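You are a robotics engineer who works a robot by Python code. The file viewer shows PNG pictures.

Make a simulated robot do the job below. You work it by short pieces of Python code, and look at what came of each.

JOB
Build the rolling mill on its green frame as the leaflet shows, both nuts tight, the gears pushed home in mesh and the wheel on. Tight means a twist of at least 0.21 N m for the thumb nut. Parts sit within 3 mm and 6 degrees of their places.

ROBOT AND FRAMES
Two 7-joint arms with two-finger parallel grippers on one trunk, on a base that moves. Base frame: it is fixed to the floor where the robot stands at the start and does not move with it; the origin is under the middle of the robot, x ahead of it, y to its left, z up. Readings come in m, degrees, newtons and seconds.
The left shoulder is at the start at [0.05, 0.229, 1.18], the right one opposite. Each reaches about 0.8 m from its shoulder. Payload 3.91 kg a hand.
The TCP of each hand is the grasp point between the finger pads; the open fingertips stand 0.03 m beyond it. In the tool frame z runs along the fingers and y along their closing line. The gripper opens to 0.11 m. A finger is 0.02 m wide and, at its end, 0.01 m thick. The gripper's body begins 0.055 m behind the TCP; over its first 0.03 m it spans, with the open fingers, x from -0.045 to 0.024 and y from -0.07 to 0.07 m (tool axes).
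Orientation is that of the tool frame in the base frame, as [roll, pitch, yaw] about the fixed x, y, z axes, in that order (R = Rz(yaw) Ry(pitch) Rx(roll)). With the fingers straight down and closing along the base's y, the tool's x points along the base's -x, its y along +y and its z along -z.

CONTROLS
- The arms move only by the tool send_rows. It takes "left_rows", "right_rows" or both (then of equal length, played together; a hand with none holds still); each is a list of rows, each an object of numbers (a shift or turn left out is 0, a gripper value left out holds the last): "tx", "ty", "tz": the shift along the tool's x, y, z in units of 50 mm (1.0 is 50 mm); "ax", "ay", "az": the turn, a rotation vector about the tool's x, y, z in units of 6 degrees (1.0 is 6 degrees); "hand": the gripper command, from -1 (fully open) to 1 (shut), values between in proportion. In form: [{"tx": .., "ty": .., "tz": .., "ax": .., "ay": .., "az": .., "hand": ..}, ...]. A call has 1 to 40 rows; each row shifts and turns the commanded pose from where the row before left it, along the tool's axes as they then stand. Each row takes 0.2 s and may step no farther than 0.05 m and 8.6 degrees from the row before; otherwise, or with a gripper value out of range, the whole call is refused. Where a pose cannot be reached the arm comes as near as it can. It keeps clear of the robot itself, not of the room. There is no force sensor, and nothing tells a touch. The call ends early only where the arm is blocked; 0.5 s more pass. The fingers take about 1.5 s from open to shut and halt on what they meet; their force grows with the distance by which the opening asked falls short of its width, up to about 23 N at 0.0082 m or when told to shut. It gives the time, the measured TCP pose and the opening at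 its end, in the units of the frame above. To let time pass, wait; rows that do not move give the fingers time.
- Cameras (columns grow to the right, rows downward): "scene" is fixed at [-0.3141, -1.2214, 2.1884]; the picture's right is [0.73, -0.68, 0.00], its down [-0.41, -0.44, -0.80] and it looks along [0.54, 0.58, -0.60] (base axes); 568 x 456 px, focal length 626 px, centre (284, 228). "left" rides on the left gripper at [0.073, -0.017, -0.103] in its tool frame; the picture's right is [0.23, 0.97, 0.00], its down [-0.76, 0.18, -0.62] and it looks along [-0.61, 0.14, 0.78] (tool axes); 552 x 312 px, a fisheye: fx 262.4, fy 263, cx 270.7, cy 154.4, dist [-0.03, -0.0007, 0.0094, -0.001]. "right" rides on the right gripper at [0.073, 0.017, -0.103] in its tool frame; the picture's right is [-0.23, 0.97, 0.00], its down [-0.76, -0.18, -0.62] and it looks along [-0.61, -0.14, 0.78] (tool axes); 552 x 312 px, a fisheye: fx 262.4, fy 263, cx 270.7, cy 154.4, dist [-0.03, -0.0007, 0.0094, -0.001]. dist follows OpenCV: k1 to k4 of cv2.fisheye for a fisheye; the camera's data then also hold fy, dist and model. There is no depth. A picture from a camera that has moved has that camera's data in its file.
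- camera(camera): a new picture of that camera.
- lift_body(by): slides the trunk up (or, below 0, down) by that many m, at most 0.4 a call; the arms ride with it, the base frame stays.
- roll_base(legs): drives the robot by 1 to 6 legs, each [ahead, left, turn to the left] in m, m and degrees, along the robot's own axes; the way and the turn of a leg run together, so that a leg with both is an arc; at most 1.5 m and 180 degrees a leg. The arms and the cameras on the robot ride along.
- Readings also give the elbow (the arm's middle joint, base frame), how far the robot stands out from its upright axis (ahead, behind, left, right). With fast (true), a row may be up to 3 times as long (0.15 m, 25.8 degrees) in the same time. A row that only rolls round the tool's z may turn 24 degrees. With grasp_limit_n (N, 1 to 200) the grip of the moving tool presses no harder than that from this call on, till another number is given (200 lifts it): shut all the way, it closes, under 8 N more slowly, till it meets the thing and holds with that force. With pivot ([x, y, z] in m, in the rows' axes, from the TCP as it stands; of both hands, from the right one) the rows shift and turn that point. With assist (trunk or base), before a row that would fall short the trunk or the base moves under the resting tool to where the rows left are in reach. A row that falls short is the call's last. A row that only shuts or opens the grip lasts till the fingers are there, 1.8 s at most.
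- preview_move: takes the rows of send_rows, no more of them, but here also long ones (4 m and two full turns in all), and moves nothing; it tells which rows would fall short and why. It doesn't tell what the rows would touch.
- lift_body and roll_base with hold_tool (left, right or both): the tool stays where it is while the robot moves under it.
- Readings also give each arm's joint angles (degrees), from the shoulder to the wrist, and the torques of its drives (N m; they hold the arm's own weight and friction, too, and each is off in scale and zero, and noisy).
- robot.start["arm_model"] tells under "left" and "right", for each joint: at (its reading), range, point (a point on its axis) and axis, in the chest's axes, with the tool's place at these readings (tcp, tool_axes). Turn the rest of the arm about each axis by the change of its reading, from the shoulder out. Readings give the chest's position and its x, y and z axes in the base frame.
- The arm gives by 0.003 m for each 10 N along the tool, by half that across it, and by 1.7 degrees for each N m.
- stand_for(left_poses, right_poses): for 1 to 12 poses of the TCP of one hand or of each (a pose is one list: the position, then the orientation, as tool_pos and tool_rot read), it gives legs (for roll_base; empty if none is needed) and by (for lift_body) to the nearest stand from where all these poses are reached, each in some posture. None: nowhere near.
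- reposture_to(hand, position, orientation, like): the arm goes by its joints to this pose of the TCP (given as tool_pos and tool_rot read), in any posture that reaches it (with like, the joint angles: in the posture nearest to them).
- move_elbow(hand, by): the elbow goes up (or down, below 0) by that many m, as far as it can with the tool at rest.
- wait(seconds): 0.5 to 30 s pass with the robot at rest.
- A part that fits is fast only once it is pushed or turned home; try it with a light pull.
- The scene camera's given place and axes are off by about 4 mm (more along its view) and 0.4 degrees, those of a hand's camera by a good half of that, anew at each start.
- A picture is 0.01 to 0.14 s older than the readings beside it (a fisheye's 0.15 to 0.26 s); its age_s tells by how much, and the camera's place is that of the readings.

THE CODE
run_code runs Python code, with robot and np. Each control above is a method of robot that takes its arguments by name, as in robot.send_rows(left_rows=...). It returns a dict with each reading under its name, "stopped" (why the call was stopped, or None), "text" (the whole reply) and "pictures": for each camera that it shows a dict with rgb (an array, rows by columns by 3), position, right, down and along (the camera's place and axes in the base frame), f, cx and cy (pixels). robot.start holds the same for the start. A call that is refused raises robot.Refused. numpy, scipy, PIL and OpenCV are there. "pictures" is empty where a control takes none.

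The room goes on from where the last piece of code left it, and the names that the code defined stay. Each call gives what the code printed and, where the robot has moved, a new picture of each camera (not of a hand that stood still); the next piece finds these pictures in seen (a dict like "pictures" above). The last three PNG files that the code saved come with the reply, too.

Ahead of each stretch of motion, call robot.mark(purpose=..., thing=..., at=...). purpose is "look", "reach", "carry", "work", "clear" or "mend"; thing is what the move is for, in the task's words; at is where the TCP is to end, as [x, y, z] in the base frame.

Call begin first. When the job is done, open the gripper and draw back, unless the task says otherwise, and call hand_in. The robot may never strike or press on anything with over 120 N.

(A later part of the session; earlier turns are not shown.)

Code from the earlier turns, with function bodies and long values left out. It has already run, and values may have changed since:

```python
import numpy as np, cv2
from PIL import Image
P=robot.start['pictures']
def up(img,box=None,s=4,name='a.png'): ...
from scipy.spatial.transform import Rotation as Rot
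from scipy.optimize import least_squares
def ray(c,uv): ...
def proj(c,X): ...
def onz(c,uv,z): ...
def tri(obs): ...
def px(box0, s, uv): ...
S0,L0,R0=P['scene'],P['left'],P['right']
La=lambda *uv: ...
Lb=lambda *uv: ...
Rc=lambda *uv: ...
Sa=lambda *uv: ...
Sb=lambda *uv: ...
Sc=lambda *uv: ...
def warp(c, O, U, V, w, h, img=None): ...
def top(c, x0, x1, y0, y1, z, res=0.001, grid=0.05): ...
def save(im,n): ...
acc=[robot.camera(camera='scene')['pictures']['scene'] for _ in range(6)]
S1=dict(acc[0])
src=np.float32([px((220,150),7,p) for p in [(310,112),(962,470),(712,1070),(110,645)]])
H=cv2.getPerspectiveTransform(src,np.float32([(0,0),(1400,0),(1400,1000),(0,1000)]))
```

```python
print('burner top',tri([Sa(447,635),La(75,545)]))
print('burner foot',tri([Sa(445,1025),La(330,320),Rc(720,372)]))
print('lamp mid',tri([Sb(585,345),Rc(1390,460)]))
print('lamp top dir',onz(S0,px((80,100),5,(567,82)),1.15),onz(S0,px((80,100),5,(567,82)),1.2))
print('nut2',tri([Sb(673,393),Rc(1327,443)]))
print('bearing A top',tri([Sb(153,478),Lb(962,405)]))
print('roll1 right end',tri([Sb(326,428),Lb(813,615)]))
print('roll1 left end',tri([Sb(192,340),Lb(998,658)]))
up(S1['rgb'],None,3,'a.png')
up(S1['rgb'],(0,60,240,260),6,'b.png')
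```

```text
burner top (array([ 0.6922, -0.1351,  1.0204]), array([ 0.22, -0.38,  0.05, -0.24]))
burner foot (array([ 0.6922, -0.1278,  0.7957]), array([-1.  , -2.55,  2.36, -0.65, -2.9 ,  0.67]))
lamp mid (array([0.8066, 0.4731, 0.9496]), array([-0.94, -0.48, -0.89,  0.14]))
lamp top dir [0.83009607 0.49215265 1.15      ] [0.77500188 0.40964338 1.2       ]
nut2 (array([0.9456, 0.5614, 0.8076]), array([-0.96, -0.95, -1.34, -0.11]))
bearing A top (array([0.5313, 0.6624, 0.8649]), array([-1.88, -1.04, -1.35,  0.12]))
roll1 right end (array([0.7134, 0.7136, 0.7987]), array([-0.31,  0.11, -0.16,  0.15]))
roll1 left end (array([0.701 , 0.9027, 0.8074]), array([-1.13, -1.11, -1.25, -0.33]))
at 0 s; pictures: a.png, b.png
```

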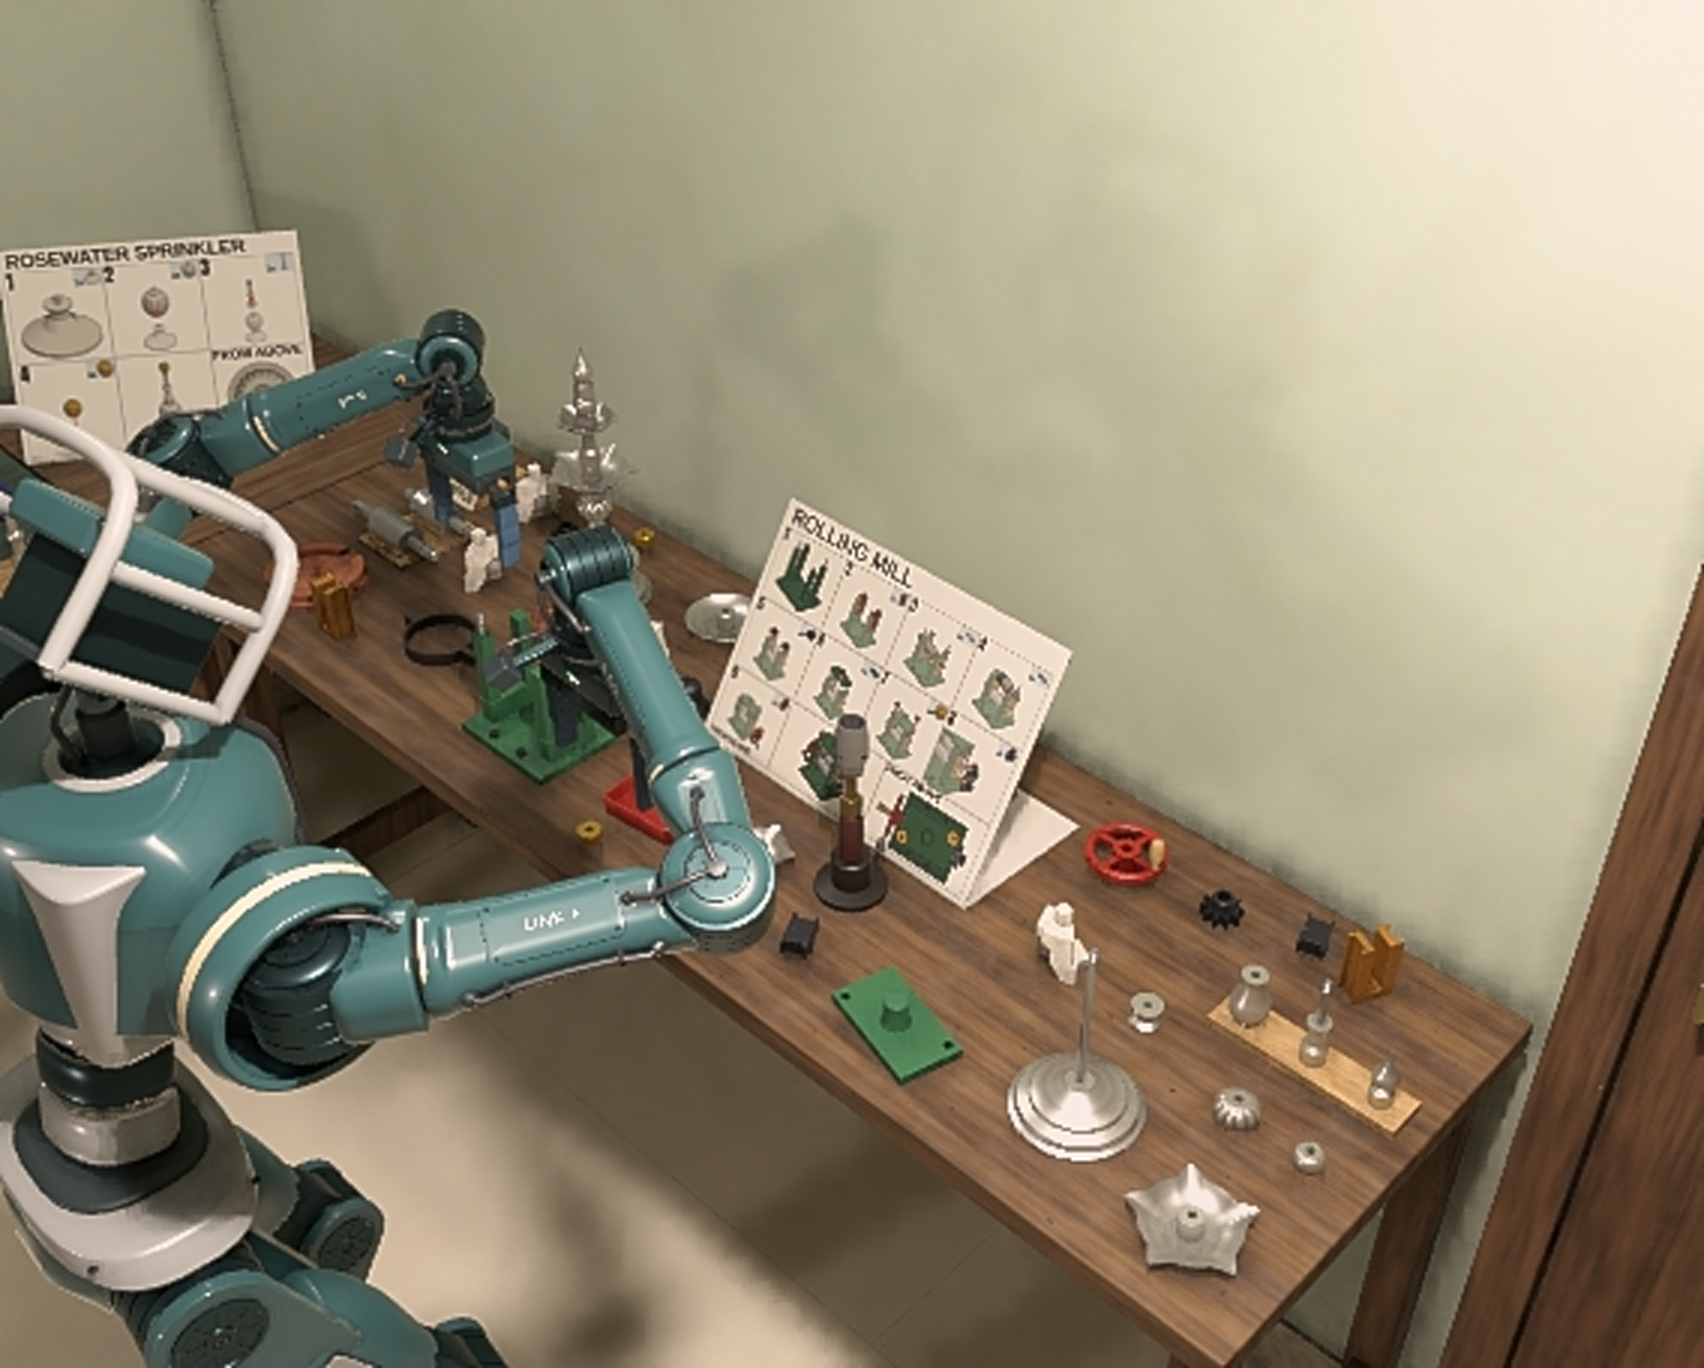

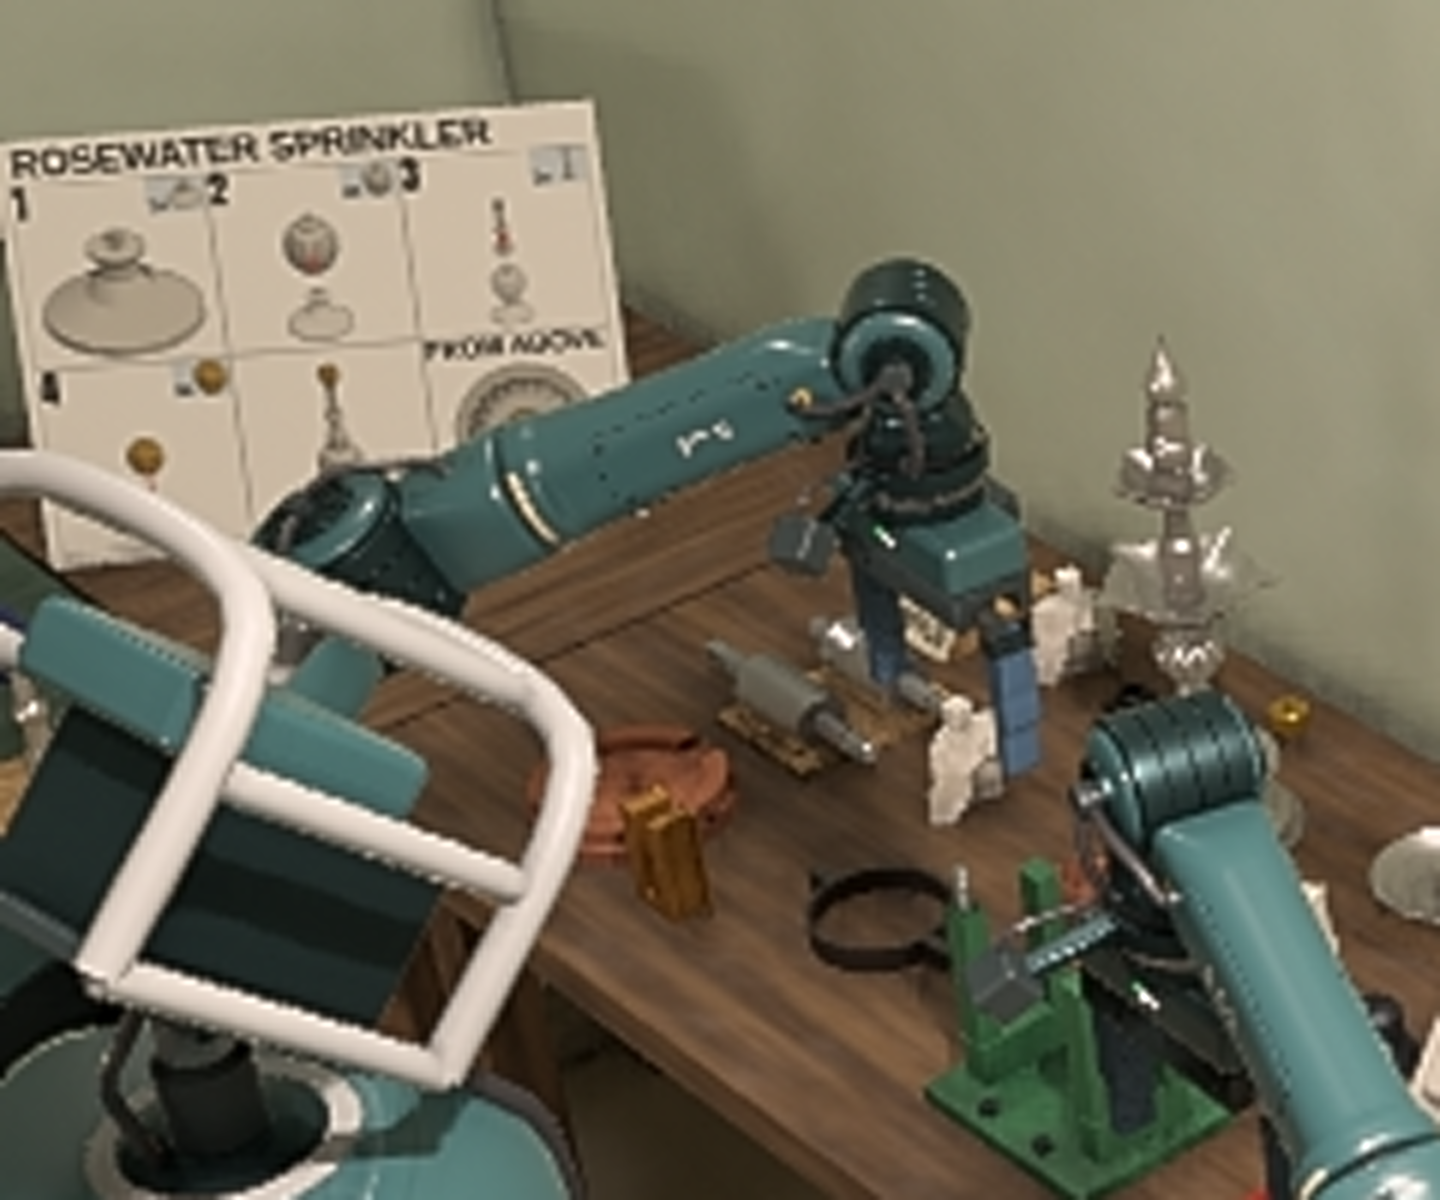

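```python
AM=robot.start['arm_model']
def fk(side,q,full=False):
    m=AM[side]; R=np.eye(3); t=np.zeros(3); pts=[];axs=[]
    for i in range(7):
        a=np.array(m['axis'][i],float); a/=np.linalg.norm(a); p=np.array(m['point'][i])
        pts.append(R@p+t); axs.append(R@a)
        Ri=Rot.from_rotvec(a*np.radians(q[i]-m['at'][i])).as_matrix()
        t=t+R@(p-Ri@p); R=R@Ri
    T=np.array(m['tool_axes']).T
    U,_,Vt=np.linalg.svd(T); T=U@Vt
    p=R@np.array(m['tcp'])+t; Rr=R@T
    if full: return p,Rr,np.array(pts),np.array(axs)
    return p,Rr
def Rrpy(r): return Rot.from_euler('xyz',r,degrees=True).as_matrix()
def rpy(R): return Rot.from_matrix(R).as_euler('xyz',degrees=True)
def rv(ax,deg): 
    ax=np.array(ax,float); return Rot.from_rotvec(ax/np.linalg.norm(ax)*np.radians(deg)).as_matrix()
RD=np.diag([-1.,1,-1])
def Rdown(yaw=0,pitch=0,roll=0):
    # yaw about base z; pitch>0 fingers lean ahead; roll>0 fingers lean to the left (before yaw)
    return rv([0,0,1],yaw)@rv([0,1,0],-pitch)@rv([1,0,0],roll)@RD
def ik(side,p,R,q0,chest=(0,0,1.179,0),iters=60,margin=0.0):
    Rc_=rv([0,0,1],chest[3]); p=Rc_.T@(np.array(p)-np.array(chest[:3])); R=Rc_.T@R
    lo,hi=np.array(AM[side]['range']).T; lo=lo+margin; hi=hi-margin
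    q=np.clip(np.array(q0,float),lo,hi)
    for it in range(iters):
        pp,RR,pts,axs=fk(side,q,True)
        e=np.concatenate([p-pp,0.3*Rot.from_matrix(R@RR.T).as_rotvec()])
        if np.linalg.norm(e)<1e-5: break
        J=np.vstack([np.cross(axs,pp-pts).T,0.3*axs.T])
        free=np.ones(7,bool)
        for _ in range(4):
            Jf=J*free; dq=Jf.T@np.linalg.solve(Jf@Jf.T+1e-4*np.eye(6),e)
            bad=((q<=lo+1e-6)&(dq<0))|((q>=hi-1e-6)&(dq>0))
            if not bad.any(): break
            free&=~bad
        n=np.abs(dq).max()
        if n>0.25: dq*=0.25/n
        q=np.clip(q+np.degrees(dq),lo,hi)
    pp,RR=fk(side,q)
    return q,np.linalg.norm(p-pp),np.degrees(np.linalg.norm(Rot.from_matrix(R@RR.T).as_rotvec()))
ST=dict(robot.start); LOG=[]
CMD={s:[np.array(ST[s+'_tool_pos']),Rrpy(ST[s+'_tool_rot'])] for s in('left','right')}
GR={'left':-1.,'right':-1.}
def meas(s): return np.array(ST[s+'_tool_pos']),Rrpy(ST[s+'_tool_rot'])
def chest(): return tuple(ST['chest position'])+(ST['robot x, y, heading'][2],)
def gap2h(g): return float(np.clip(1-2*g/0.11,-1,1))
def path(side,wps,v=0.03,w=7.0,blend=0.03,start=None,n=None,g0=None,ease=True):
    """wps: list of (p,R[,gap]); returns list of (p,R,hand). v m/row, w deg/row peak."""
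    p0,R0=CMD[side] if start is None else start
    h0=GR[side] if g0 is None else g0
    Ps=[np.array(p0)];Rs=[R0];Hs=[h0]
    for wp in wps:
        Ps.append(np.array(wp[0],float) if wp[0] is not None else Ps[-1]);Rs.append(wp[1] if len(wp)>1 and wp[1] is not None else Rs[-1]);Hs.append(gap2h(wp[2]) if len(wp)>2 and wp[2] is not None else Hs[-1])
    L=[max(np.linalg.norm(Ps[i+1]-Ps[i])/v,np.degrees(np.linalg.norm(Rot.from_matrix(Rs[i].T@Rs[i+1]).as_rotvec()))/w,1e-6) for i in range(len(Ps)-1)]
    S=np.concatenate([[0],np.cumsum(L)])
    def lin(s):
        i=int(np.clip(np.searchsorted(S,s,side='right')-1,0,len(L)-1)); f=np.clip((s-S[i])/L[i],0,1)
        return Ps[i]+f*(Ps[i+1]-Ps[i]),Rs[i]@Rot.from_rotvec(f*Rot.from_matrix(Rs[i].T@Rs[i+1]).as_rotvec()).as_matrix(),Hs[i]+f*(Hs[i+1]-Hs[i])
    def mix(a,b,f): return a[0]+f*(b[0]-a[0]),a[1]@Rot.from_rotvec(f*Rot.from_matrix(a[1].T@b[1]).as_rotvec()).as_matrix(),a[2]+f*(b[2]-a[2])
    def at(s):
        for i in range(1,len(S)-1):
            b=min(blend/v,L[i-1]/2,L[i]/2)
            if b>1e-4 and abs(s-S[i])<b:
                f=(s-S[i]+b)/(2*b); A=lin(S[i]-b);B=lin(S[i]);C=lin(S[i]+b)
                return mix(mix(A,B,f),mix(B,C,f),f)
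        return lin(s)
    T=S[-1]
    N=int(np.ceil(T+(2 if ease else 0)-1e-6)) if n is None else n
    N=max(N,1)
    vv=np.ones(N)
    if ease:
        k=np.arange(N); vv=np.minimum(1,np.minimum(k+1,N-k)/3.)
    ss=np.cumsum(vv)/vv.sum()*T
    return [at(s) for s in ss]
def torows(side,ps,start=None):
    p,R=CMD[side] if start is None else start; rows=[]
    for (p1,R1,h) in ps:
        t=R.T@(p1-p)/0.05; a=np.degrees(Rot.from_matrix(R.T@R1).as_rotvec())/6
        rows.append(dict(tx=float(t[0]),ty=float(t[1]),tz=float(t[2]),ax=float(a[0]),ay=float(a[1]),az=float(a[2]),hand=float(h)))
        p,R=p1,R1
    return rows
def simik(side,ps,ch=None,q0=None,verbose=True):
    q=ST[side+'_joint angles'] if q0 is None else q0; ch=chest() if ch is None else ch; worst=0;wr=0; mm=999
    lo,hi=np.array(AM[side]['range']).T
    for p,R,h in ps:
        q,e,er=ik(side,p,R,q,ch); worst=max(worst,e); wr=max(wr,er); mm=min(mm,np.min(np.minimum(q-lo,hi-q)))
    if verbose: print(side,'ik end',q.round(0),'worst',round(worst,4),round(wr,1),'min margin',round(mm,1))
    return q
def preview(left=None,right=None):
    kw={}
    if left: kw['left_rows']=torows('left',left)
    if right: kw['right_rows']=torows('right',right)
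    r=robot.preview_move(**kw); print(r['text']); return r
def upd(r):
    for k,v in r.items():
        if k not in('pictures',): ST[k]=v
    LOG.append({k:v for k,v in r.items() if k!='pictures'})
def report(sides=('left','right')):
    for s in sides:
        p,R=meas(s); pc,Rc_=CMD[s]
        print(s,'t',ST['t'],'pos',p.round(4),'err mm',((p-pc)*1000).round(1),'rot err',np.degrees(Rot.from_matrix(R@Rc_.T).as_rotvec()).round(2),'gap',ST[s+'_finger_gap'],'\n   q',ST[s+'_joint angles'],'tau',ST[s+'_joint torques'])
    print('   chest',ST['chest position'],'base',ST['robot x, y, heading'])
def go(left=None,right=None,quiet=False,**kw):
    d={'left':left,'right':right}; d={k:list(v) for k,v in d.items() if v}
    N=max(len(v) for v in d.values())
    for k in d: d[k]+=[d[k][-1]]*(N-len(d[k]))
    for i in range(0,N,40):
        a={k+'_rows':torows(k,v[i:i+40]) for k,v in d.items()}
        r=robot.send_rows(**a,**kw); upd(r)
        for k,v in d.items():
            e=v[i:i+40][-1]; CMD[k]=[e[0].copy(),e[1].copy()]; GR[k]=e[2]
        if r['stopped']:
            print('STOPPED',r['stopped']); print(r['text']); break
    if not quiet: report(tuple(d))
    return r
CAMP={'left':np.array([0.073,-0.017,-0.103]),'right':np.array([0.073,0.017,-0.103])}
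CAMR={}
for s,c in(('left',L0),('right',R0)):
    p,R=meas(s); CAMP[s]=R.T@(c['position']-p); CAMR[s]=R.T@np.array([c['right'],c['down'],c['along']]).T
    print(s,CAMP[s],CAMR[s].T.round(4))
def vcam(s,p,R):
    c=dict(L0 if s=='left' else R0); M=R@CAMR[s]
    c.update(position=p+R@CAMP[s],right=M[:,0],down=M[:,1],along=M[:,2]); return c
LF=np.array([[0.882,0.178,1.062],[0.902,-0.238,1.062],[0.765,-0.235,0.797],[0.745,0.181,0.797]])
def lf(u,v): return LF[0]+u*(LF[1]-LF[0])+v*(LF[3]-LF[0])
def showview(s,p,R,name):
    c=vcam(s,p,R); im=(L0 if s=='left' else R0)['rgb'].copy(); im=cv2.resize(im,None,fx=2,fy=2)
    for v in(0.1,0.4,0.7,1):
        cv2.polylines(im,[(2*proj(c,np.array([lf(u,v) for u in np.linspace(0,1,30)]))).astype(np.int32)],False,(255,0,255),1)
    for u in(0.01,0.25,0.5,0.75,0.98):
        cv2.polylines(im,[(2*proj(c,np.array([lf(u,v) for v in np.linspace(0.1,1,30)]))).astype(np.int32)],False,(255,255,0),1)
    save(im,name); print(c['position'])
Rl=Rdown(14,38,-2); pl=np.array([0.70,-0.01,1.04])
showview('right',pl,Rl,'a.png')
ps=path('right',[(pl,Rl)]); simik('right',ps); preview(right=ps)
```

```text
left [ 0.07273061 -0.01765056 -0.10166935] [[ 0.2267  0.9739 -0.0015]
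 [-0.7617  0.1763 -0.6235]
 [-0.607   0.1425  0.7819]]
right [ 0.0725      0.01812404 -0.10083179] [[-0.2264  0.974  -0.0025]
 [-0.7614 -0.1785 -0.6232]
 [-0.6074 -0.1392  0.7821]]
[ 0.57951329 -0.0177465   1.07427424]
right ik end [  86.    4.  -79.   49. -123.   65. -144.] worst 0.0 0.0 min margin 0.4
every row is in reach
at 0 s; pictures: scene, a.png
```

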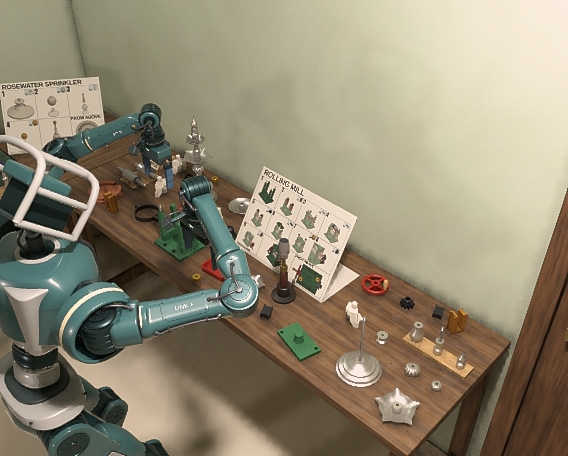

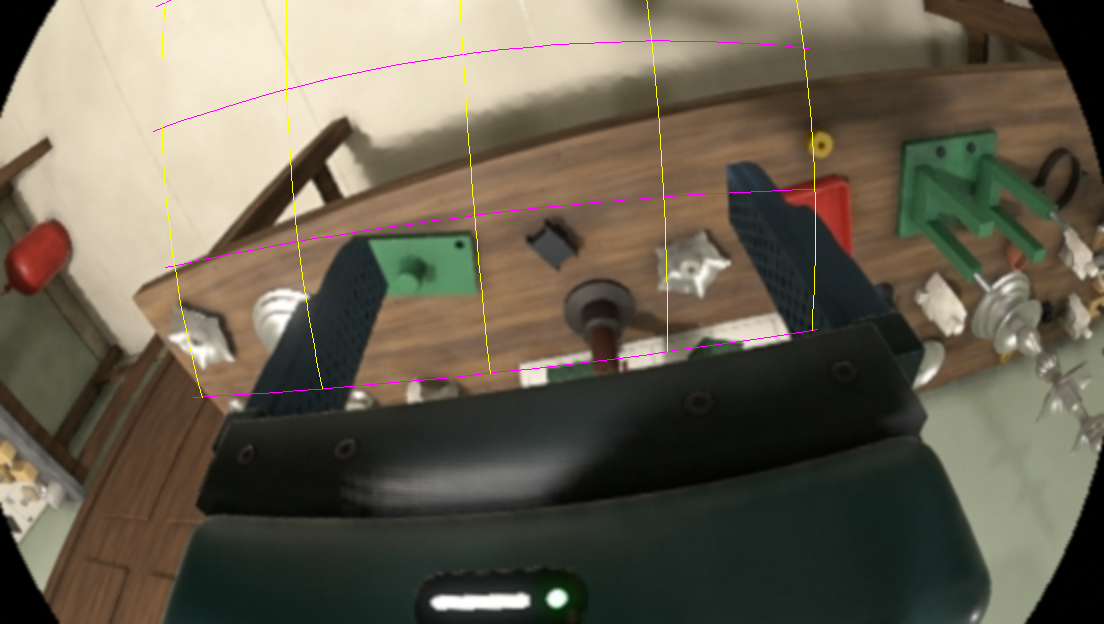

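```python
PIC={}
def snap(s,n=3):
    a=[robot.camera(camera=s)['pictures'][s] for _ in range(n+1)][1:]
    c=dict(a[-1]); c['rgb']=np.mean([x['rgb'] for x in a],0).round().astype(np.uint8)
    if s!='scene': c['tool']=meas(s); c['cmd']=(CMD[s][0].copy(),CMD[s][1].copy()); c['side']=s; c['gap']=ST[s+'_finger_gap']
    c['base']=ST['robot x, y, heading']
    return c
robot.mark(purpose='look',thing='leaflet',at=[0.715,0.0,1.035])
ps=path('right',[([0.665,0.0,1.02],Rdown(14,19,-2))],v=0.035)
simik('right',ps)
r=go(right=ps); PIC['lf1']=snap('right')
ps=path('right',[([0.715,0.0,1.035],Rdown(14,39,-2))],v=0.035)
r=go(right=ps); PIC['lf2']=snap('right')
def lfw(c,name,res=0.0003):
    w=int(0.42/res);h=int(0.3/res)
    save(warp(c,LF[0],(LF[1]-LF[0])/w,(LF[3]-LF[0])/h,w,h),name)
lfw(PIC['lf1'],'a.png');lfw(PIC['lf2'],'b.png')
print(r['text'])
```

```text
right ik end [  89.   -6.  -78.   32. -110.   79. -155.] worst 0.0 0.0 min margin 0.4
right t 2.9 pos [ 0.6649 -0.0014  1.0191] err mm [-0.1 -1.4 -0.9] rot err [-0.09 -0.02 -0.23] gap 0.11 
   q [91.1, -5.4, -87.1, 33.3, -101.8, 76.1, -153.9] tau [18.23, 0.52, 3.72, 0.61, -0.26, -0.45, 0.07]
   chest [-0.0006, -0.0007, 1.1793] base [0.0007, -0.0009, -0.0]
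right t 4.4 pos [ 7.147e-01 -2.000e-04  1.035e+00] err mm [-0.3 -0.2  0. ] rot err [ 0.08  0.02 -0.04] gap 0.11 
   q [90.5, -0.6, -90.4, 40.9, -112.0, 57.4, -144.9] tau [19.57, -0.15, 4.33, -0.02, -0.35, -0.67, 0.12]
   chest [-0.0006, -0.0007, 1.1793] base [0.0007, -0.0009, -0.0]
t: 4.4
left_tool_pos: [0.5182, 0.2655, 1.1614]
left_tool_rot: [-179.9, 0.0, -179.8]
left_finger_gap: 0.1098
left_joint angles: [103.6, 41.8, -79.6, 77.5, -83.9, 111.1, -142.1]
left_joint torques: [19.85, 0.04, 8.18, 0.04, 0.07, 0.17, 0.05]
left_elbow: [0.2873, 0.4213, 1.242]
right_tool_pos: [0.7147, -0.0002, 1.035]
right_tool_rot: [-178.1, 39.0, -166.1]
right_finger_gap: 0.11
right_joint angles: [90.5, -0.6, -90.4, 40.9, -112.0, 57.4, -144.9]
right_joint torques: [19.57, -0.15, 4.33, -0.02, -0.35, -0.67, 0.12]
right_elbow: [0.3571, -0.2043, 1.185]
right joints allow a turn about the tool's z of: [330.0, -30.0]
trunk travel left (down, up): [-0.4, 0.103]
robot x, y, heading: [0.0007, -0.0009, -0.0]
stands out: [0.755, 0.295, 0.487, 0.295]
chest position: [-0.0006, -0.0007, 1.1793]
chest axes: [[1.0, 0.0, 0.0], [0.0, 1.0, 0.0001], [0.0, -0.0001, 1.0]]
at 4 s; pictures: scene, right, a.png, b.png
```

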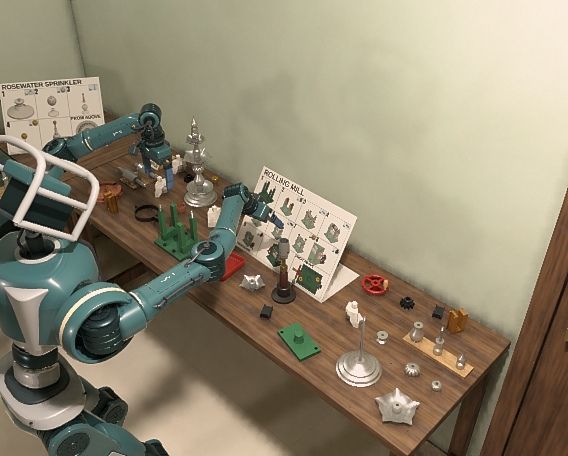

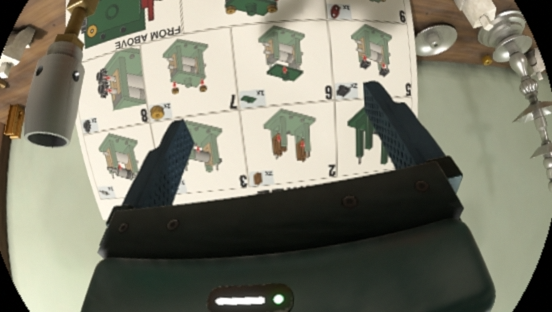

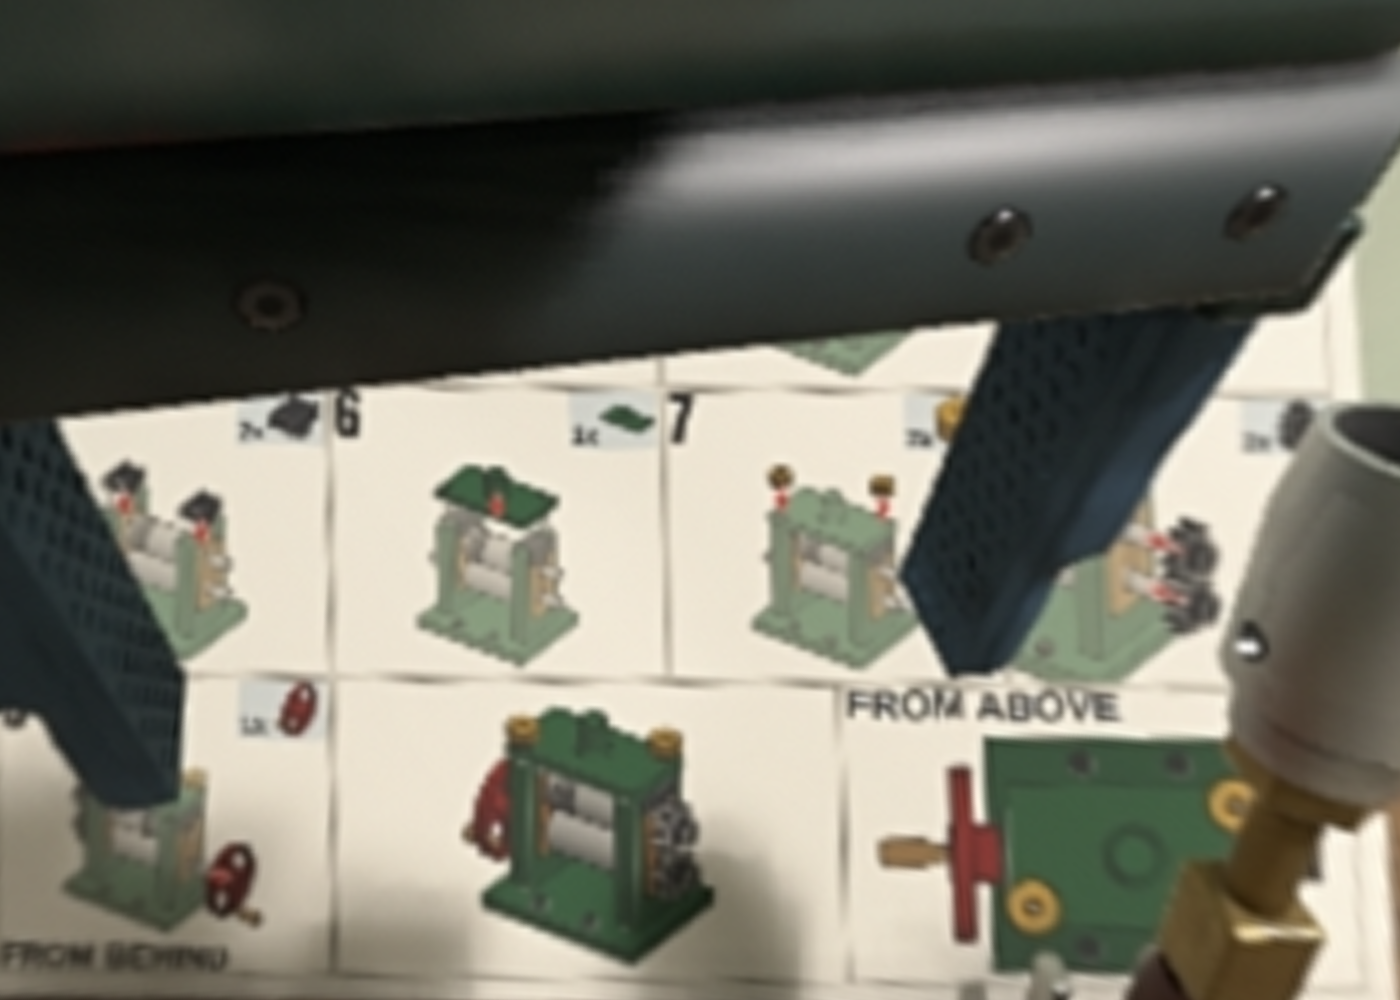

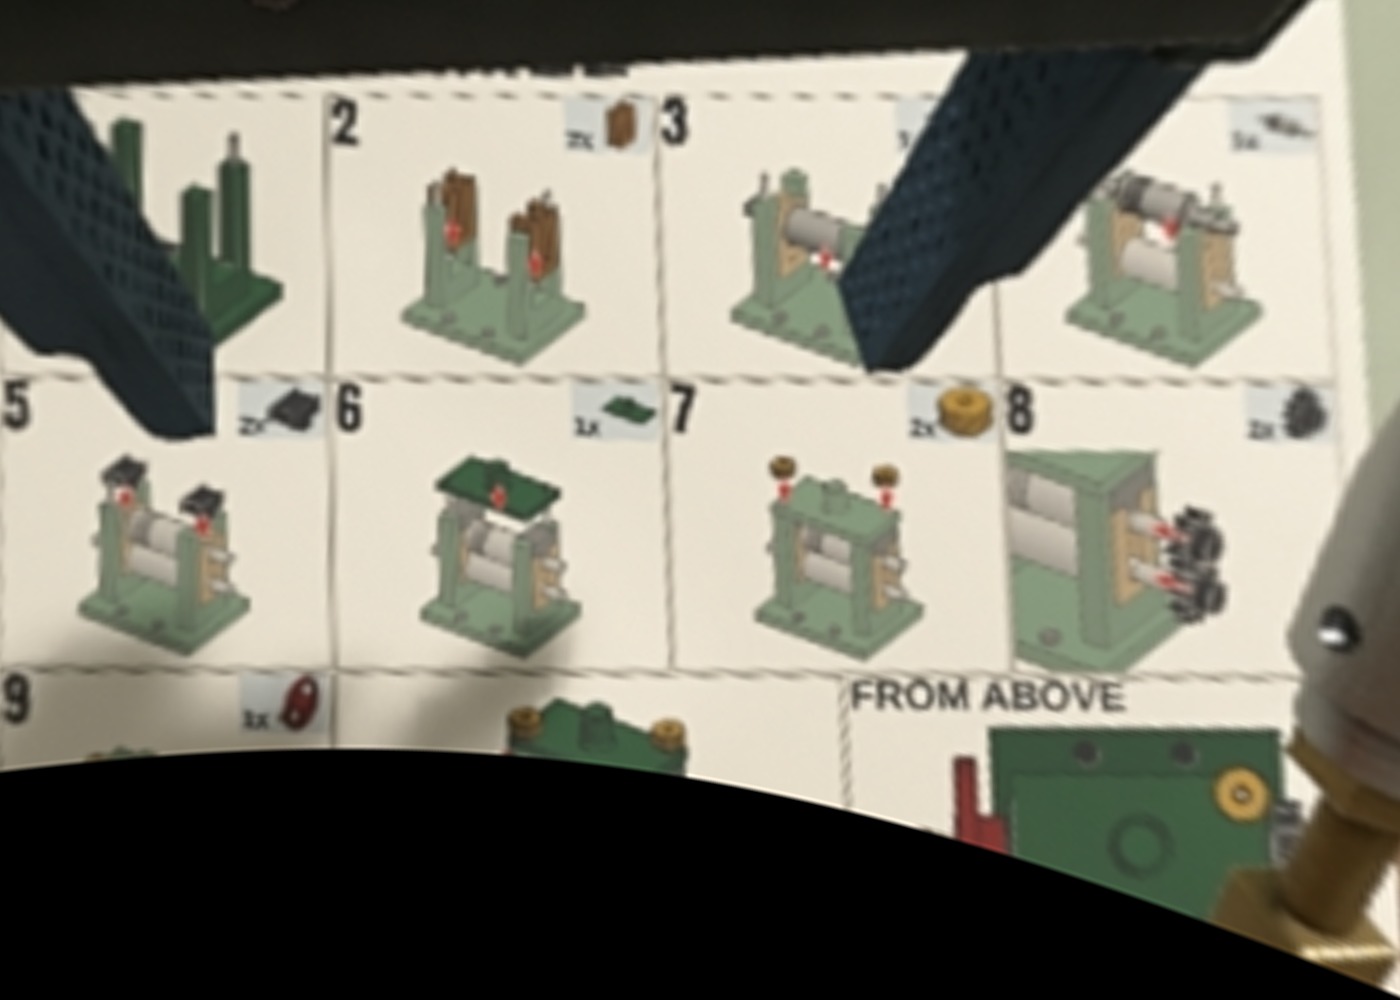

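```python
def sharpen(img,sig=0.9,it=12):
    f=img.astype(np.float32)/255+0.01; e=f.copy()
    for _ in range(it):
        b=cv2.GaussianBlur(e,(0,0),sig); e=e*cv2.GaussianBlur(f/(b+1e-6),(0,0),sig)
    return np.clip((e-0.01)*255,0,255).astype(np.uint8)
PIC['lf2']=snap('right',10)
def lfp(c,u0,v0,u1,v1,s=2.0,sh=True):
    w=int((u1-u0)*s);h=int((v1-v0)*s)
    return warp(c,lf(u0/1400,v0/1000),(LF[1]-LF[0])/1400/s,(LF[3]-LF[0])/1000/s,w,h,sharpen(c['rgb'],0.7,8) if sh else None)
c=PIC['lf2']
save(lfp(c,330,80,1340,390,1.9),'a.png')
save(np.hstack([lfp(c,0,370,340,680,2.6),lfp(c,990,370,1340,680,2.6)]),'b.png')
save(lfp(PIC['lf1'],0,670,900,1000,2.1),'c.png')
```

```text
at 4 s; pictures: a.png, b.png, c.png
```

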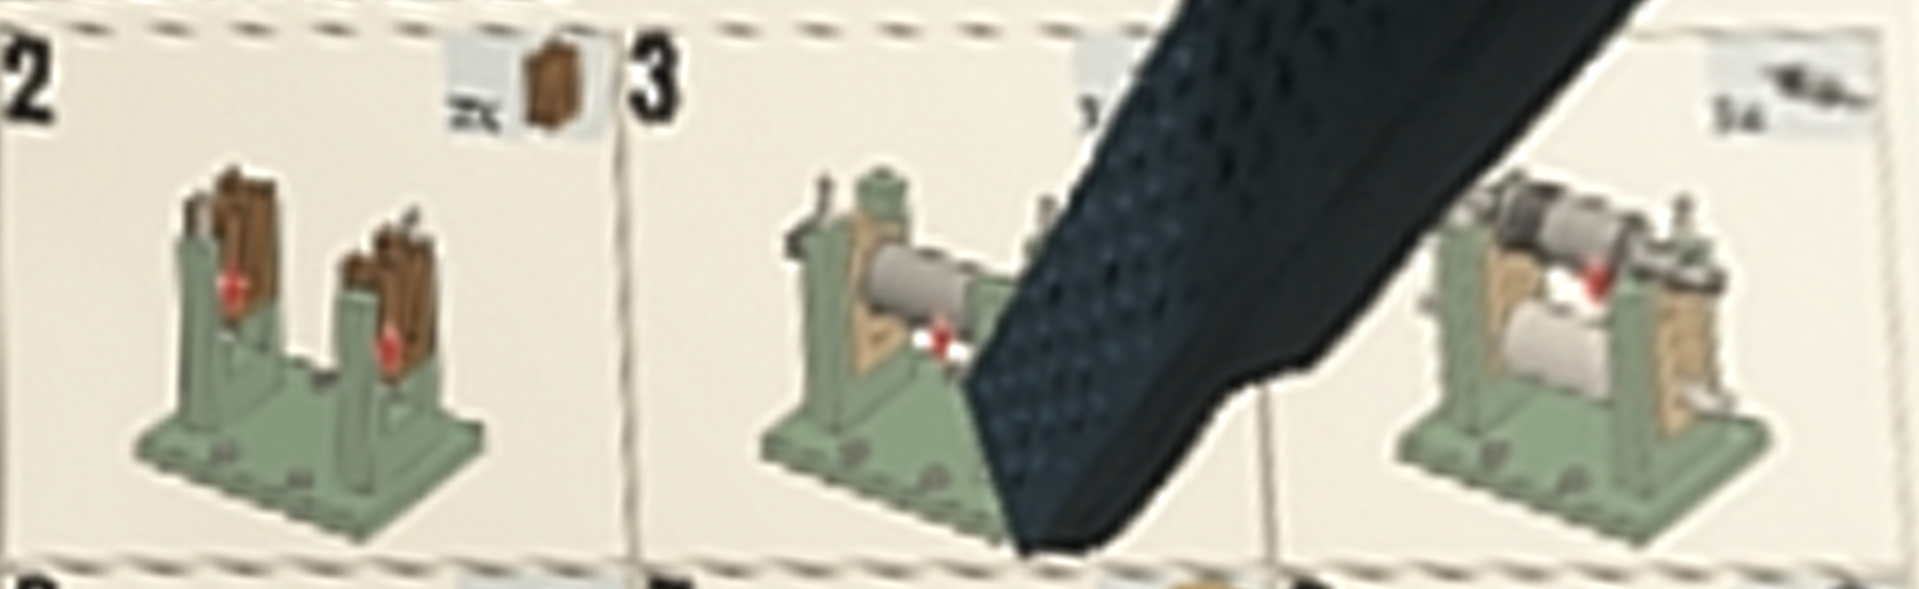

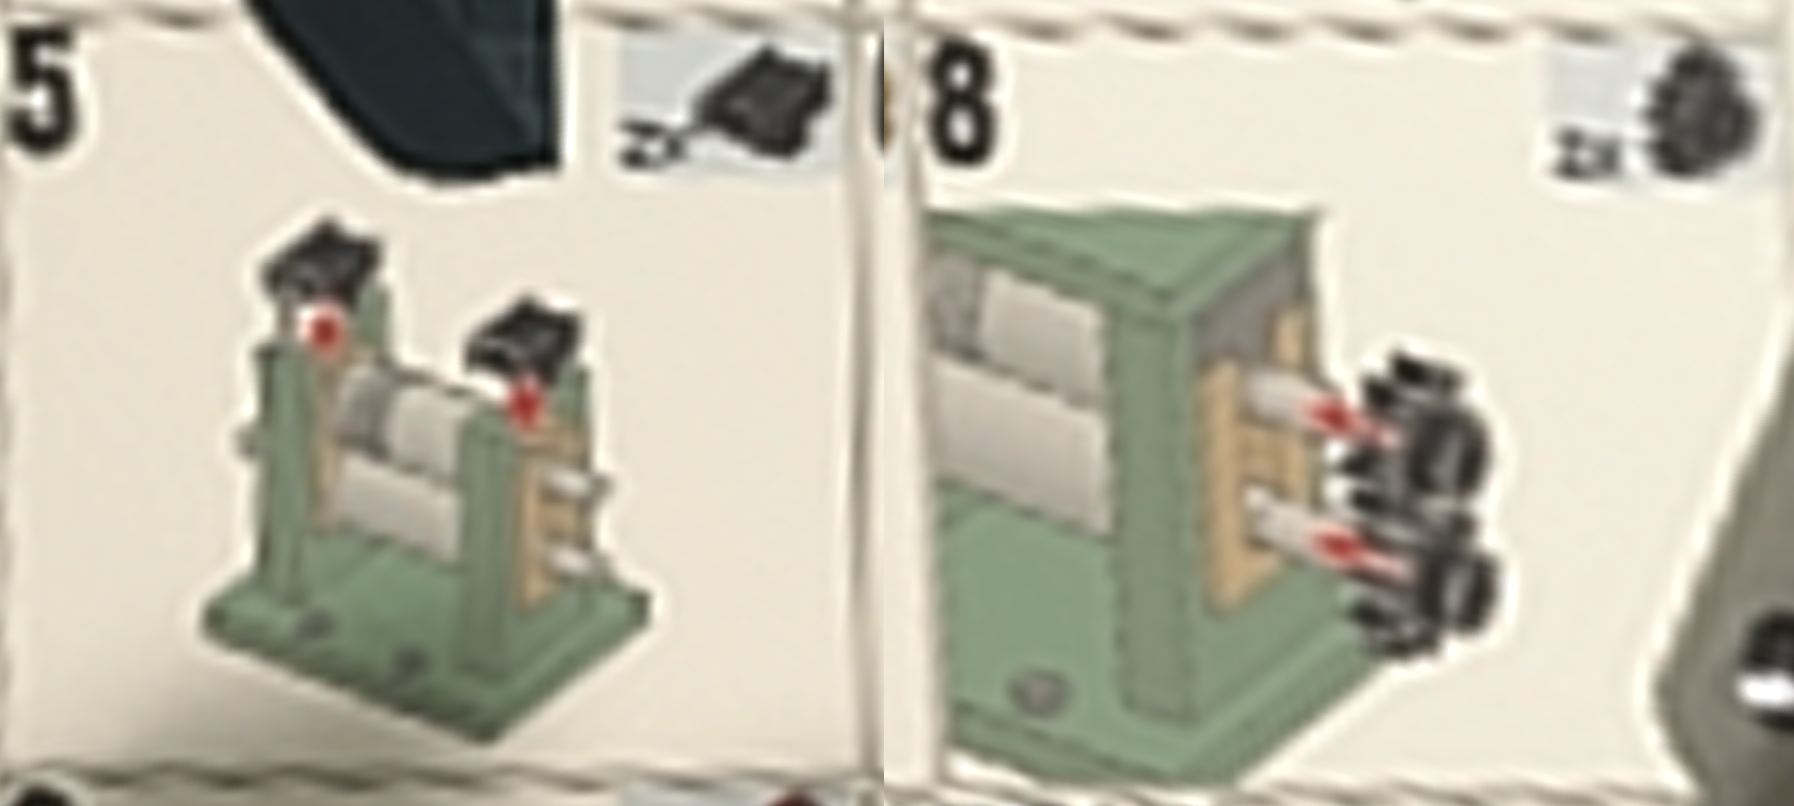

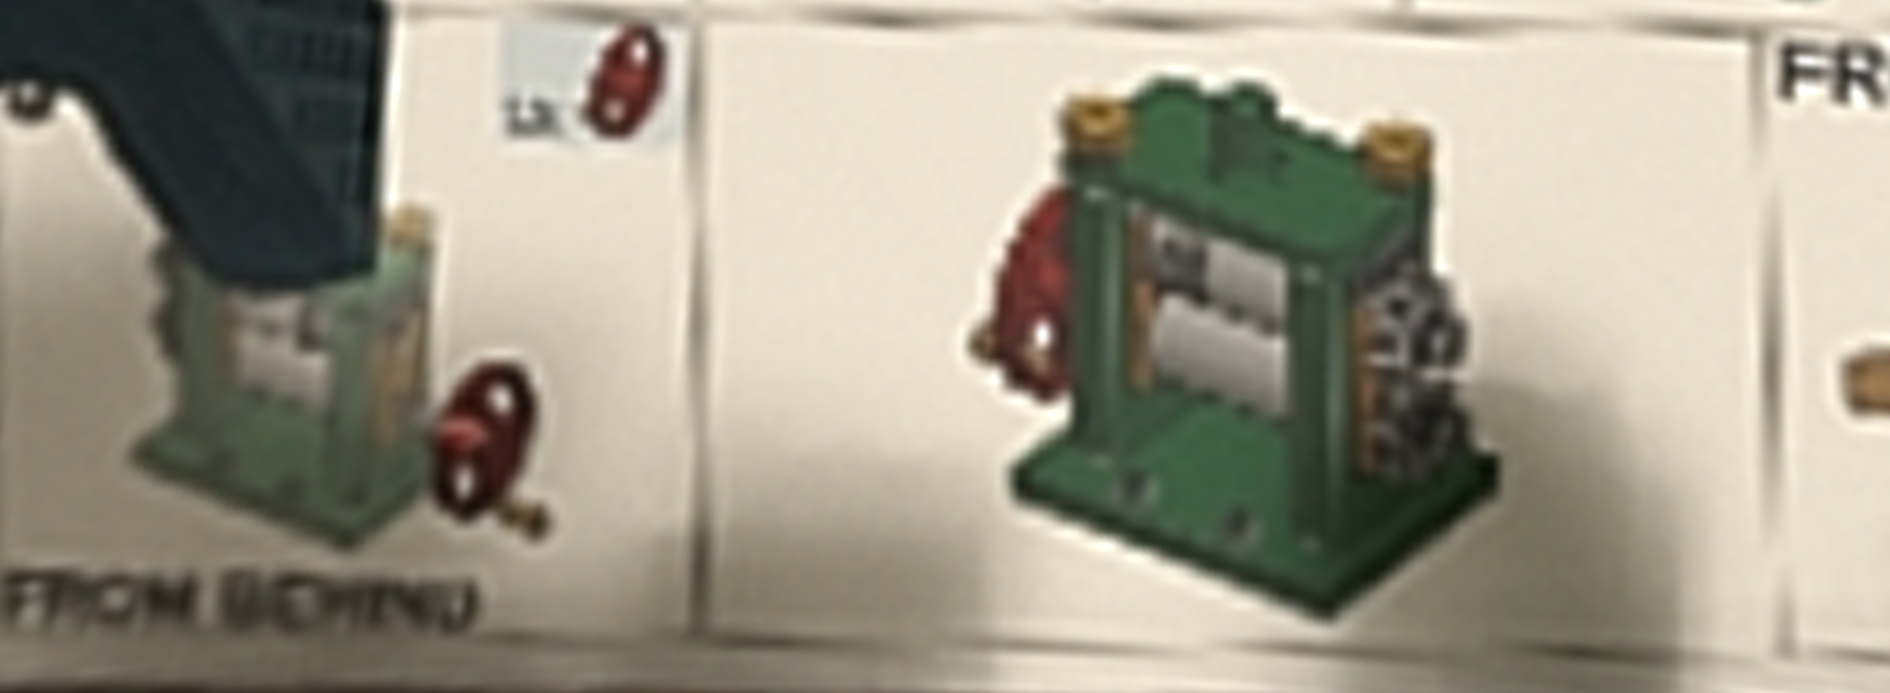

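```python
for k in('lf1','lf2'):
    c=PIC[k]; p,R=c['tool']; print(k,(R.T@(c['position']-p)).round(4),(R.T@np.array([c['right'],c['down'],c['along']]).T).T.round(4).tolist())
    p,R=c['cmd']; print('  cmd',(R.T@(c['position']-p)).round(4))
L1=snap('left',6); S2=snap('scene',4)
p,R=L1['tool'];print((R.T@(L1['position']-p)).round(4))
def overlay(c,segs,box=None,s=4,img=None,col=(255,0,255),pts=None):
    im=c['rgb'] if img is None else img
    if box is None: box=(0,0,im.shape[1],im.shape[0])
    x0,y0,x1,y1=box; im=cv2.resize(im[y0:y1,x0:x1],None,fx=s,fy=s,interpolation=cv2.INTER_CUBIC).copy()
    for sg in segs:
        sg=np.array(sg); X=np.concatenate([np.linspace(sg[i],sg[i+1],6) for i in range(len(sg)-1)])
        uv=(proj(c,X)-[x0,y0]+.5)*s-.5
        cv2.polylines(im,[(uv*16).round().astype(np.int32)],False,col,1,cv2.LINE_AA,4)
    if pts is not None:
        for X in pts:
            uv=(proj(c,X)-[x0,y0]+.5)*s-.5; cv2.circle(im,tuple(int(v) for v in (uv*16).round()),40,(0,255,255),1,cv2.LINE_AA,4)
    return im
def fingers(p,R,g):
    out=[]
    for sg in(1,-1):
        out.append([p+R@np.array([x,sg*g/2,z]) for x,z in[(0.01,-0.05),(0.01,0.03),(-0.01,0.03),(-0.01,-0.05)]])
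        out.append([p+R@np.array([0.01,sg*y,0.03]) for y in(g/2,g/2+0.01)])
    return out
c=PIC['lf2']; save(overlay(c,fingers(*c['tool'],0.11),(90,60,470,220),5),'a.png')
c=L1; save(overlay(c,fingers(*c['tool'],0.11),(70,60,450,220),5),'b.png')
up(S2['rgb'],(90,110,260,290),7,'c.png')
```

```text
lf1 [ 0.0716  0.0184 -0.1022] [[-0.2253, 0.9743, -0.0], [-0.7619, -0.1762, -0.6233], [-0.6072, -0.1404, 0.782]]
  cmd [ 0.0722  0.0177 -0.1014]
lf2 [ 0.0727  0.0187 -0.1019] [[-0.2262, 0.9741, 0.0039], [-0.7613, -0.1743, -0.6247], [-0.6077, -0.1443, 0.7809]]
  cmd [ 0.073   0.0186 -0.1021]
[ 0.0727 -0.0175 -0.1017]
at 4 s; pictures: a.png, b.png, c.png
```

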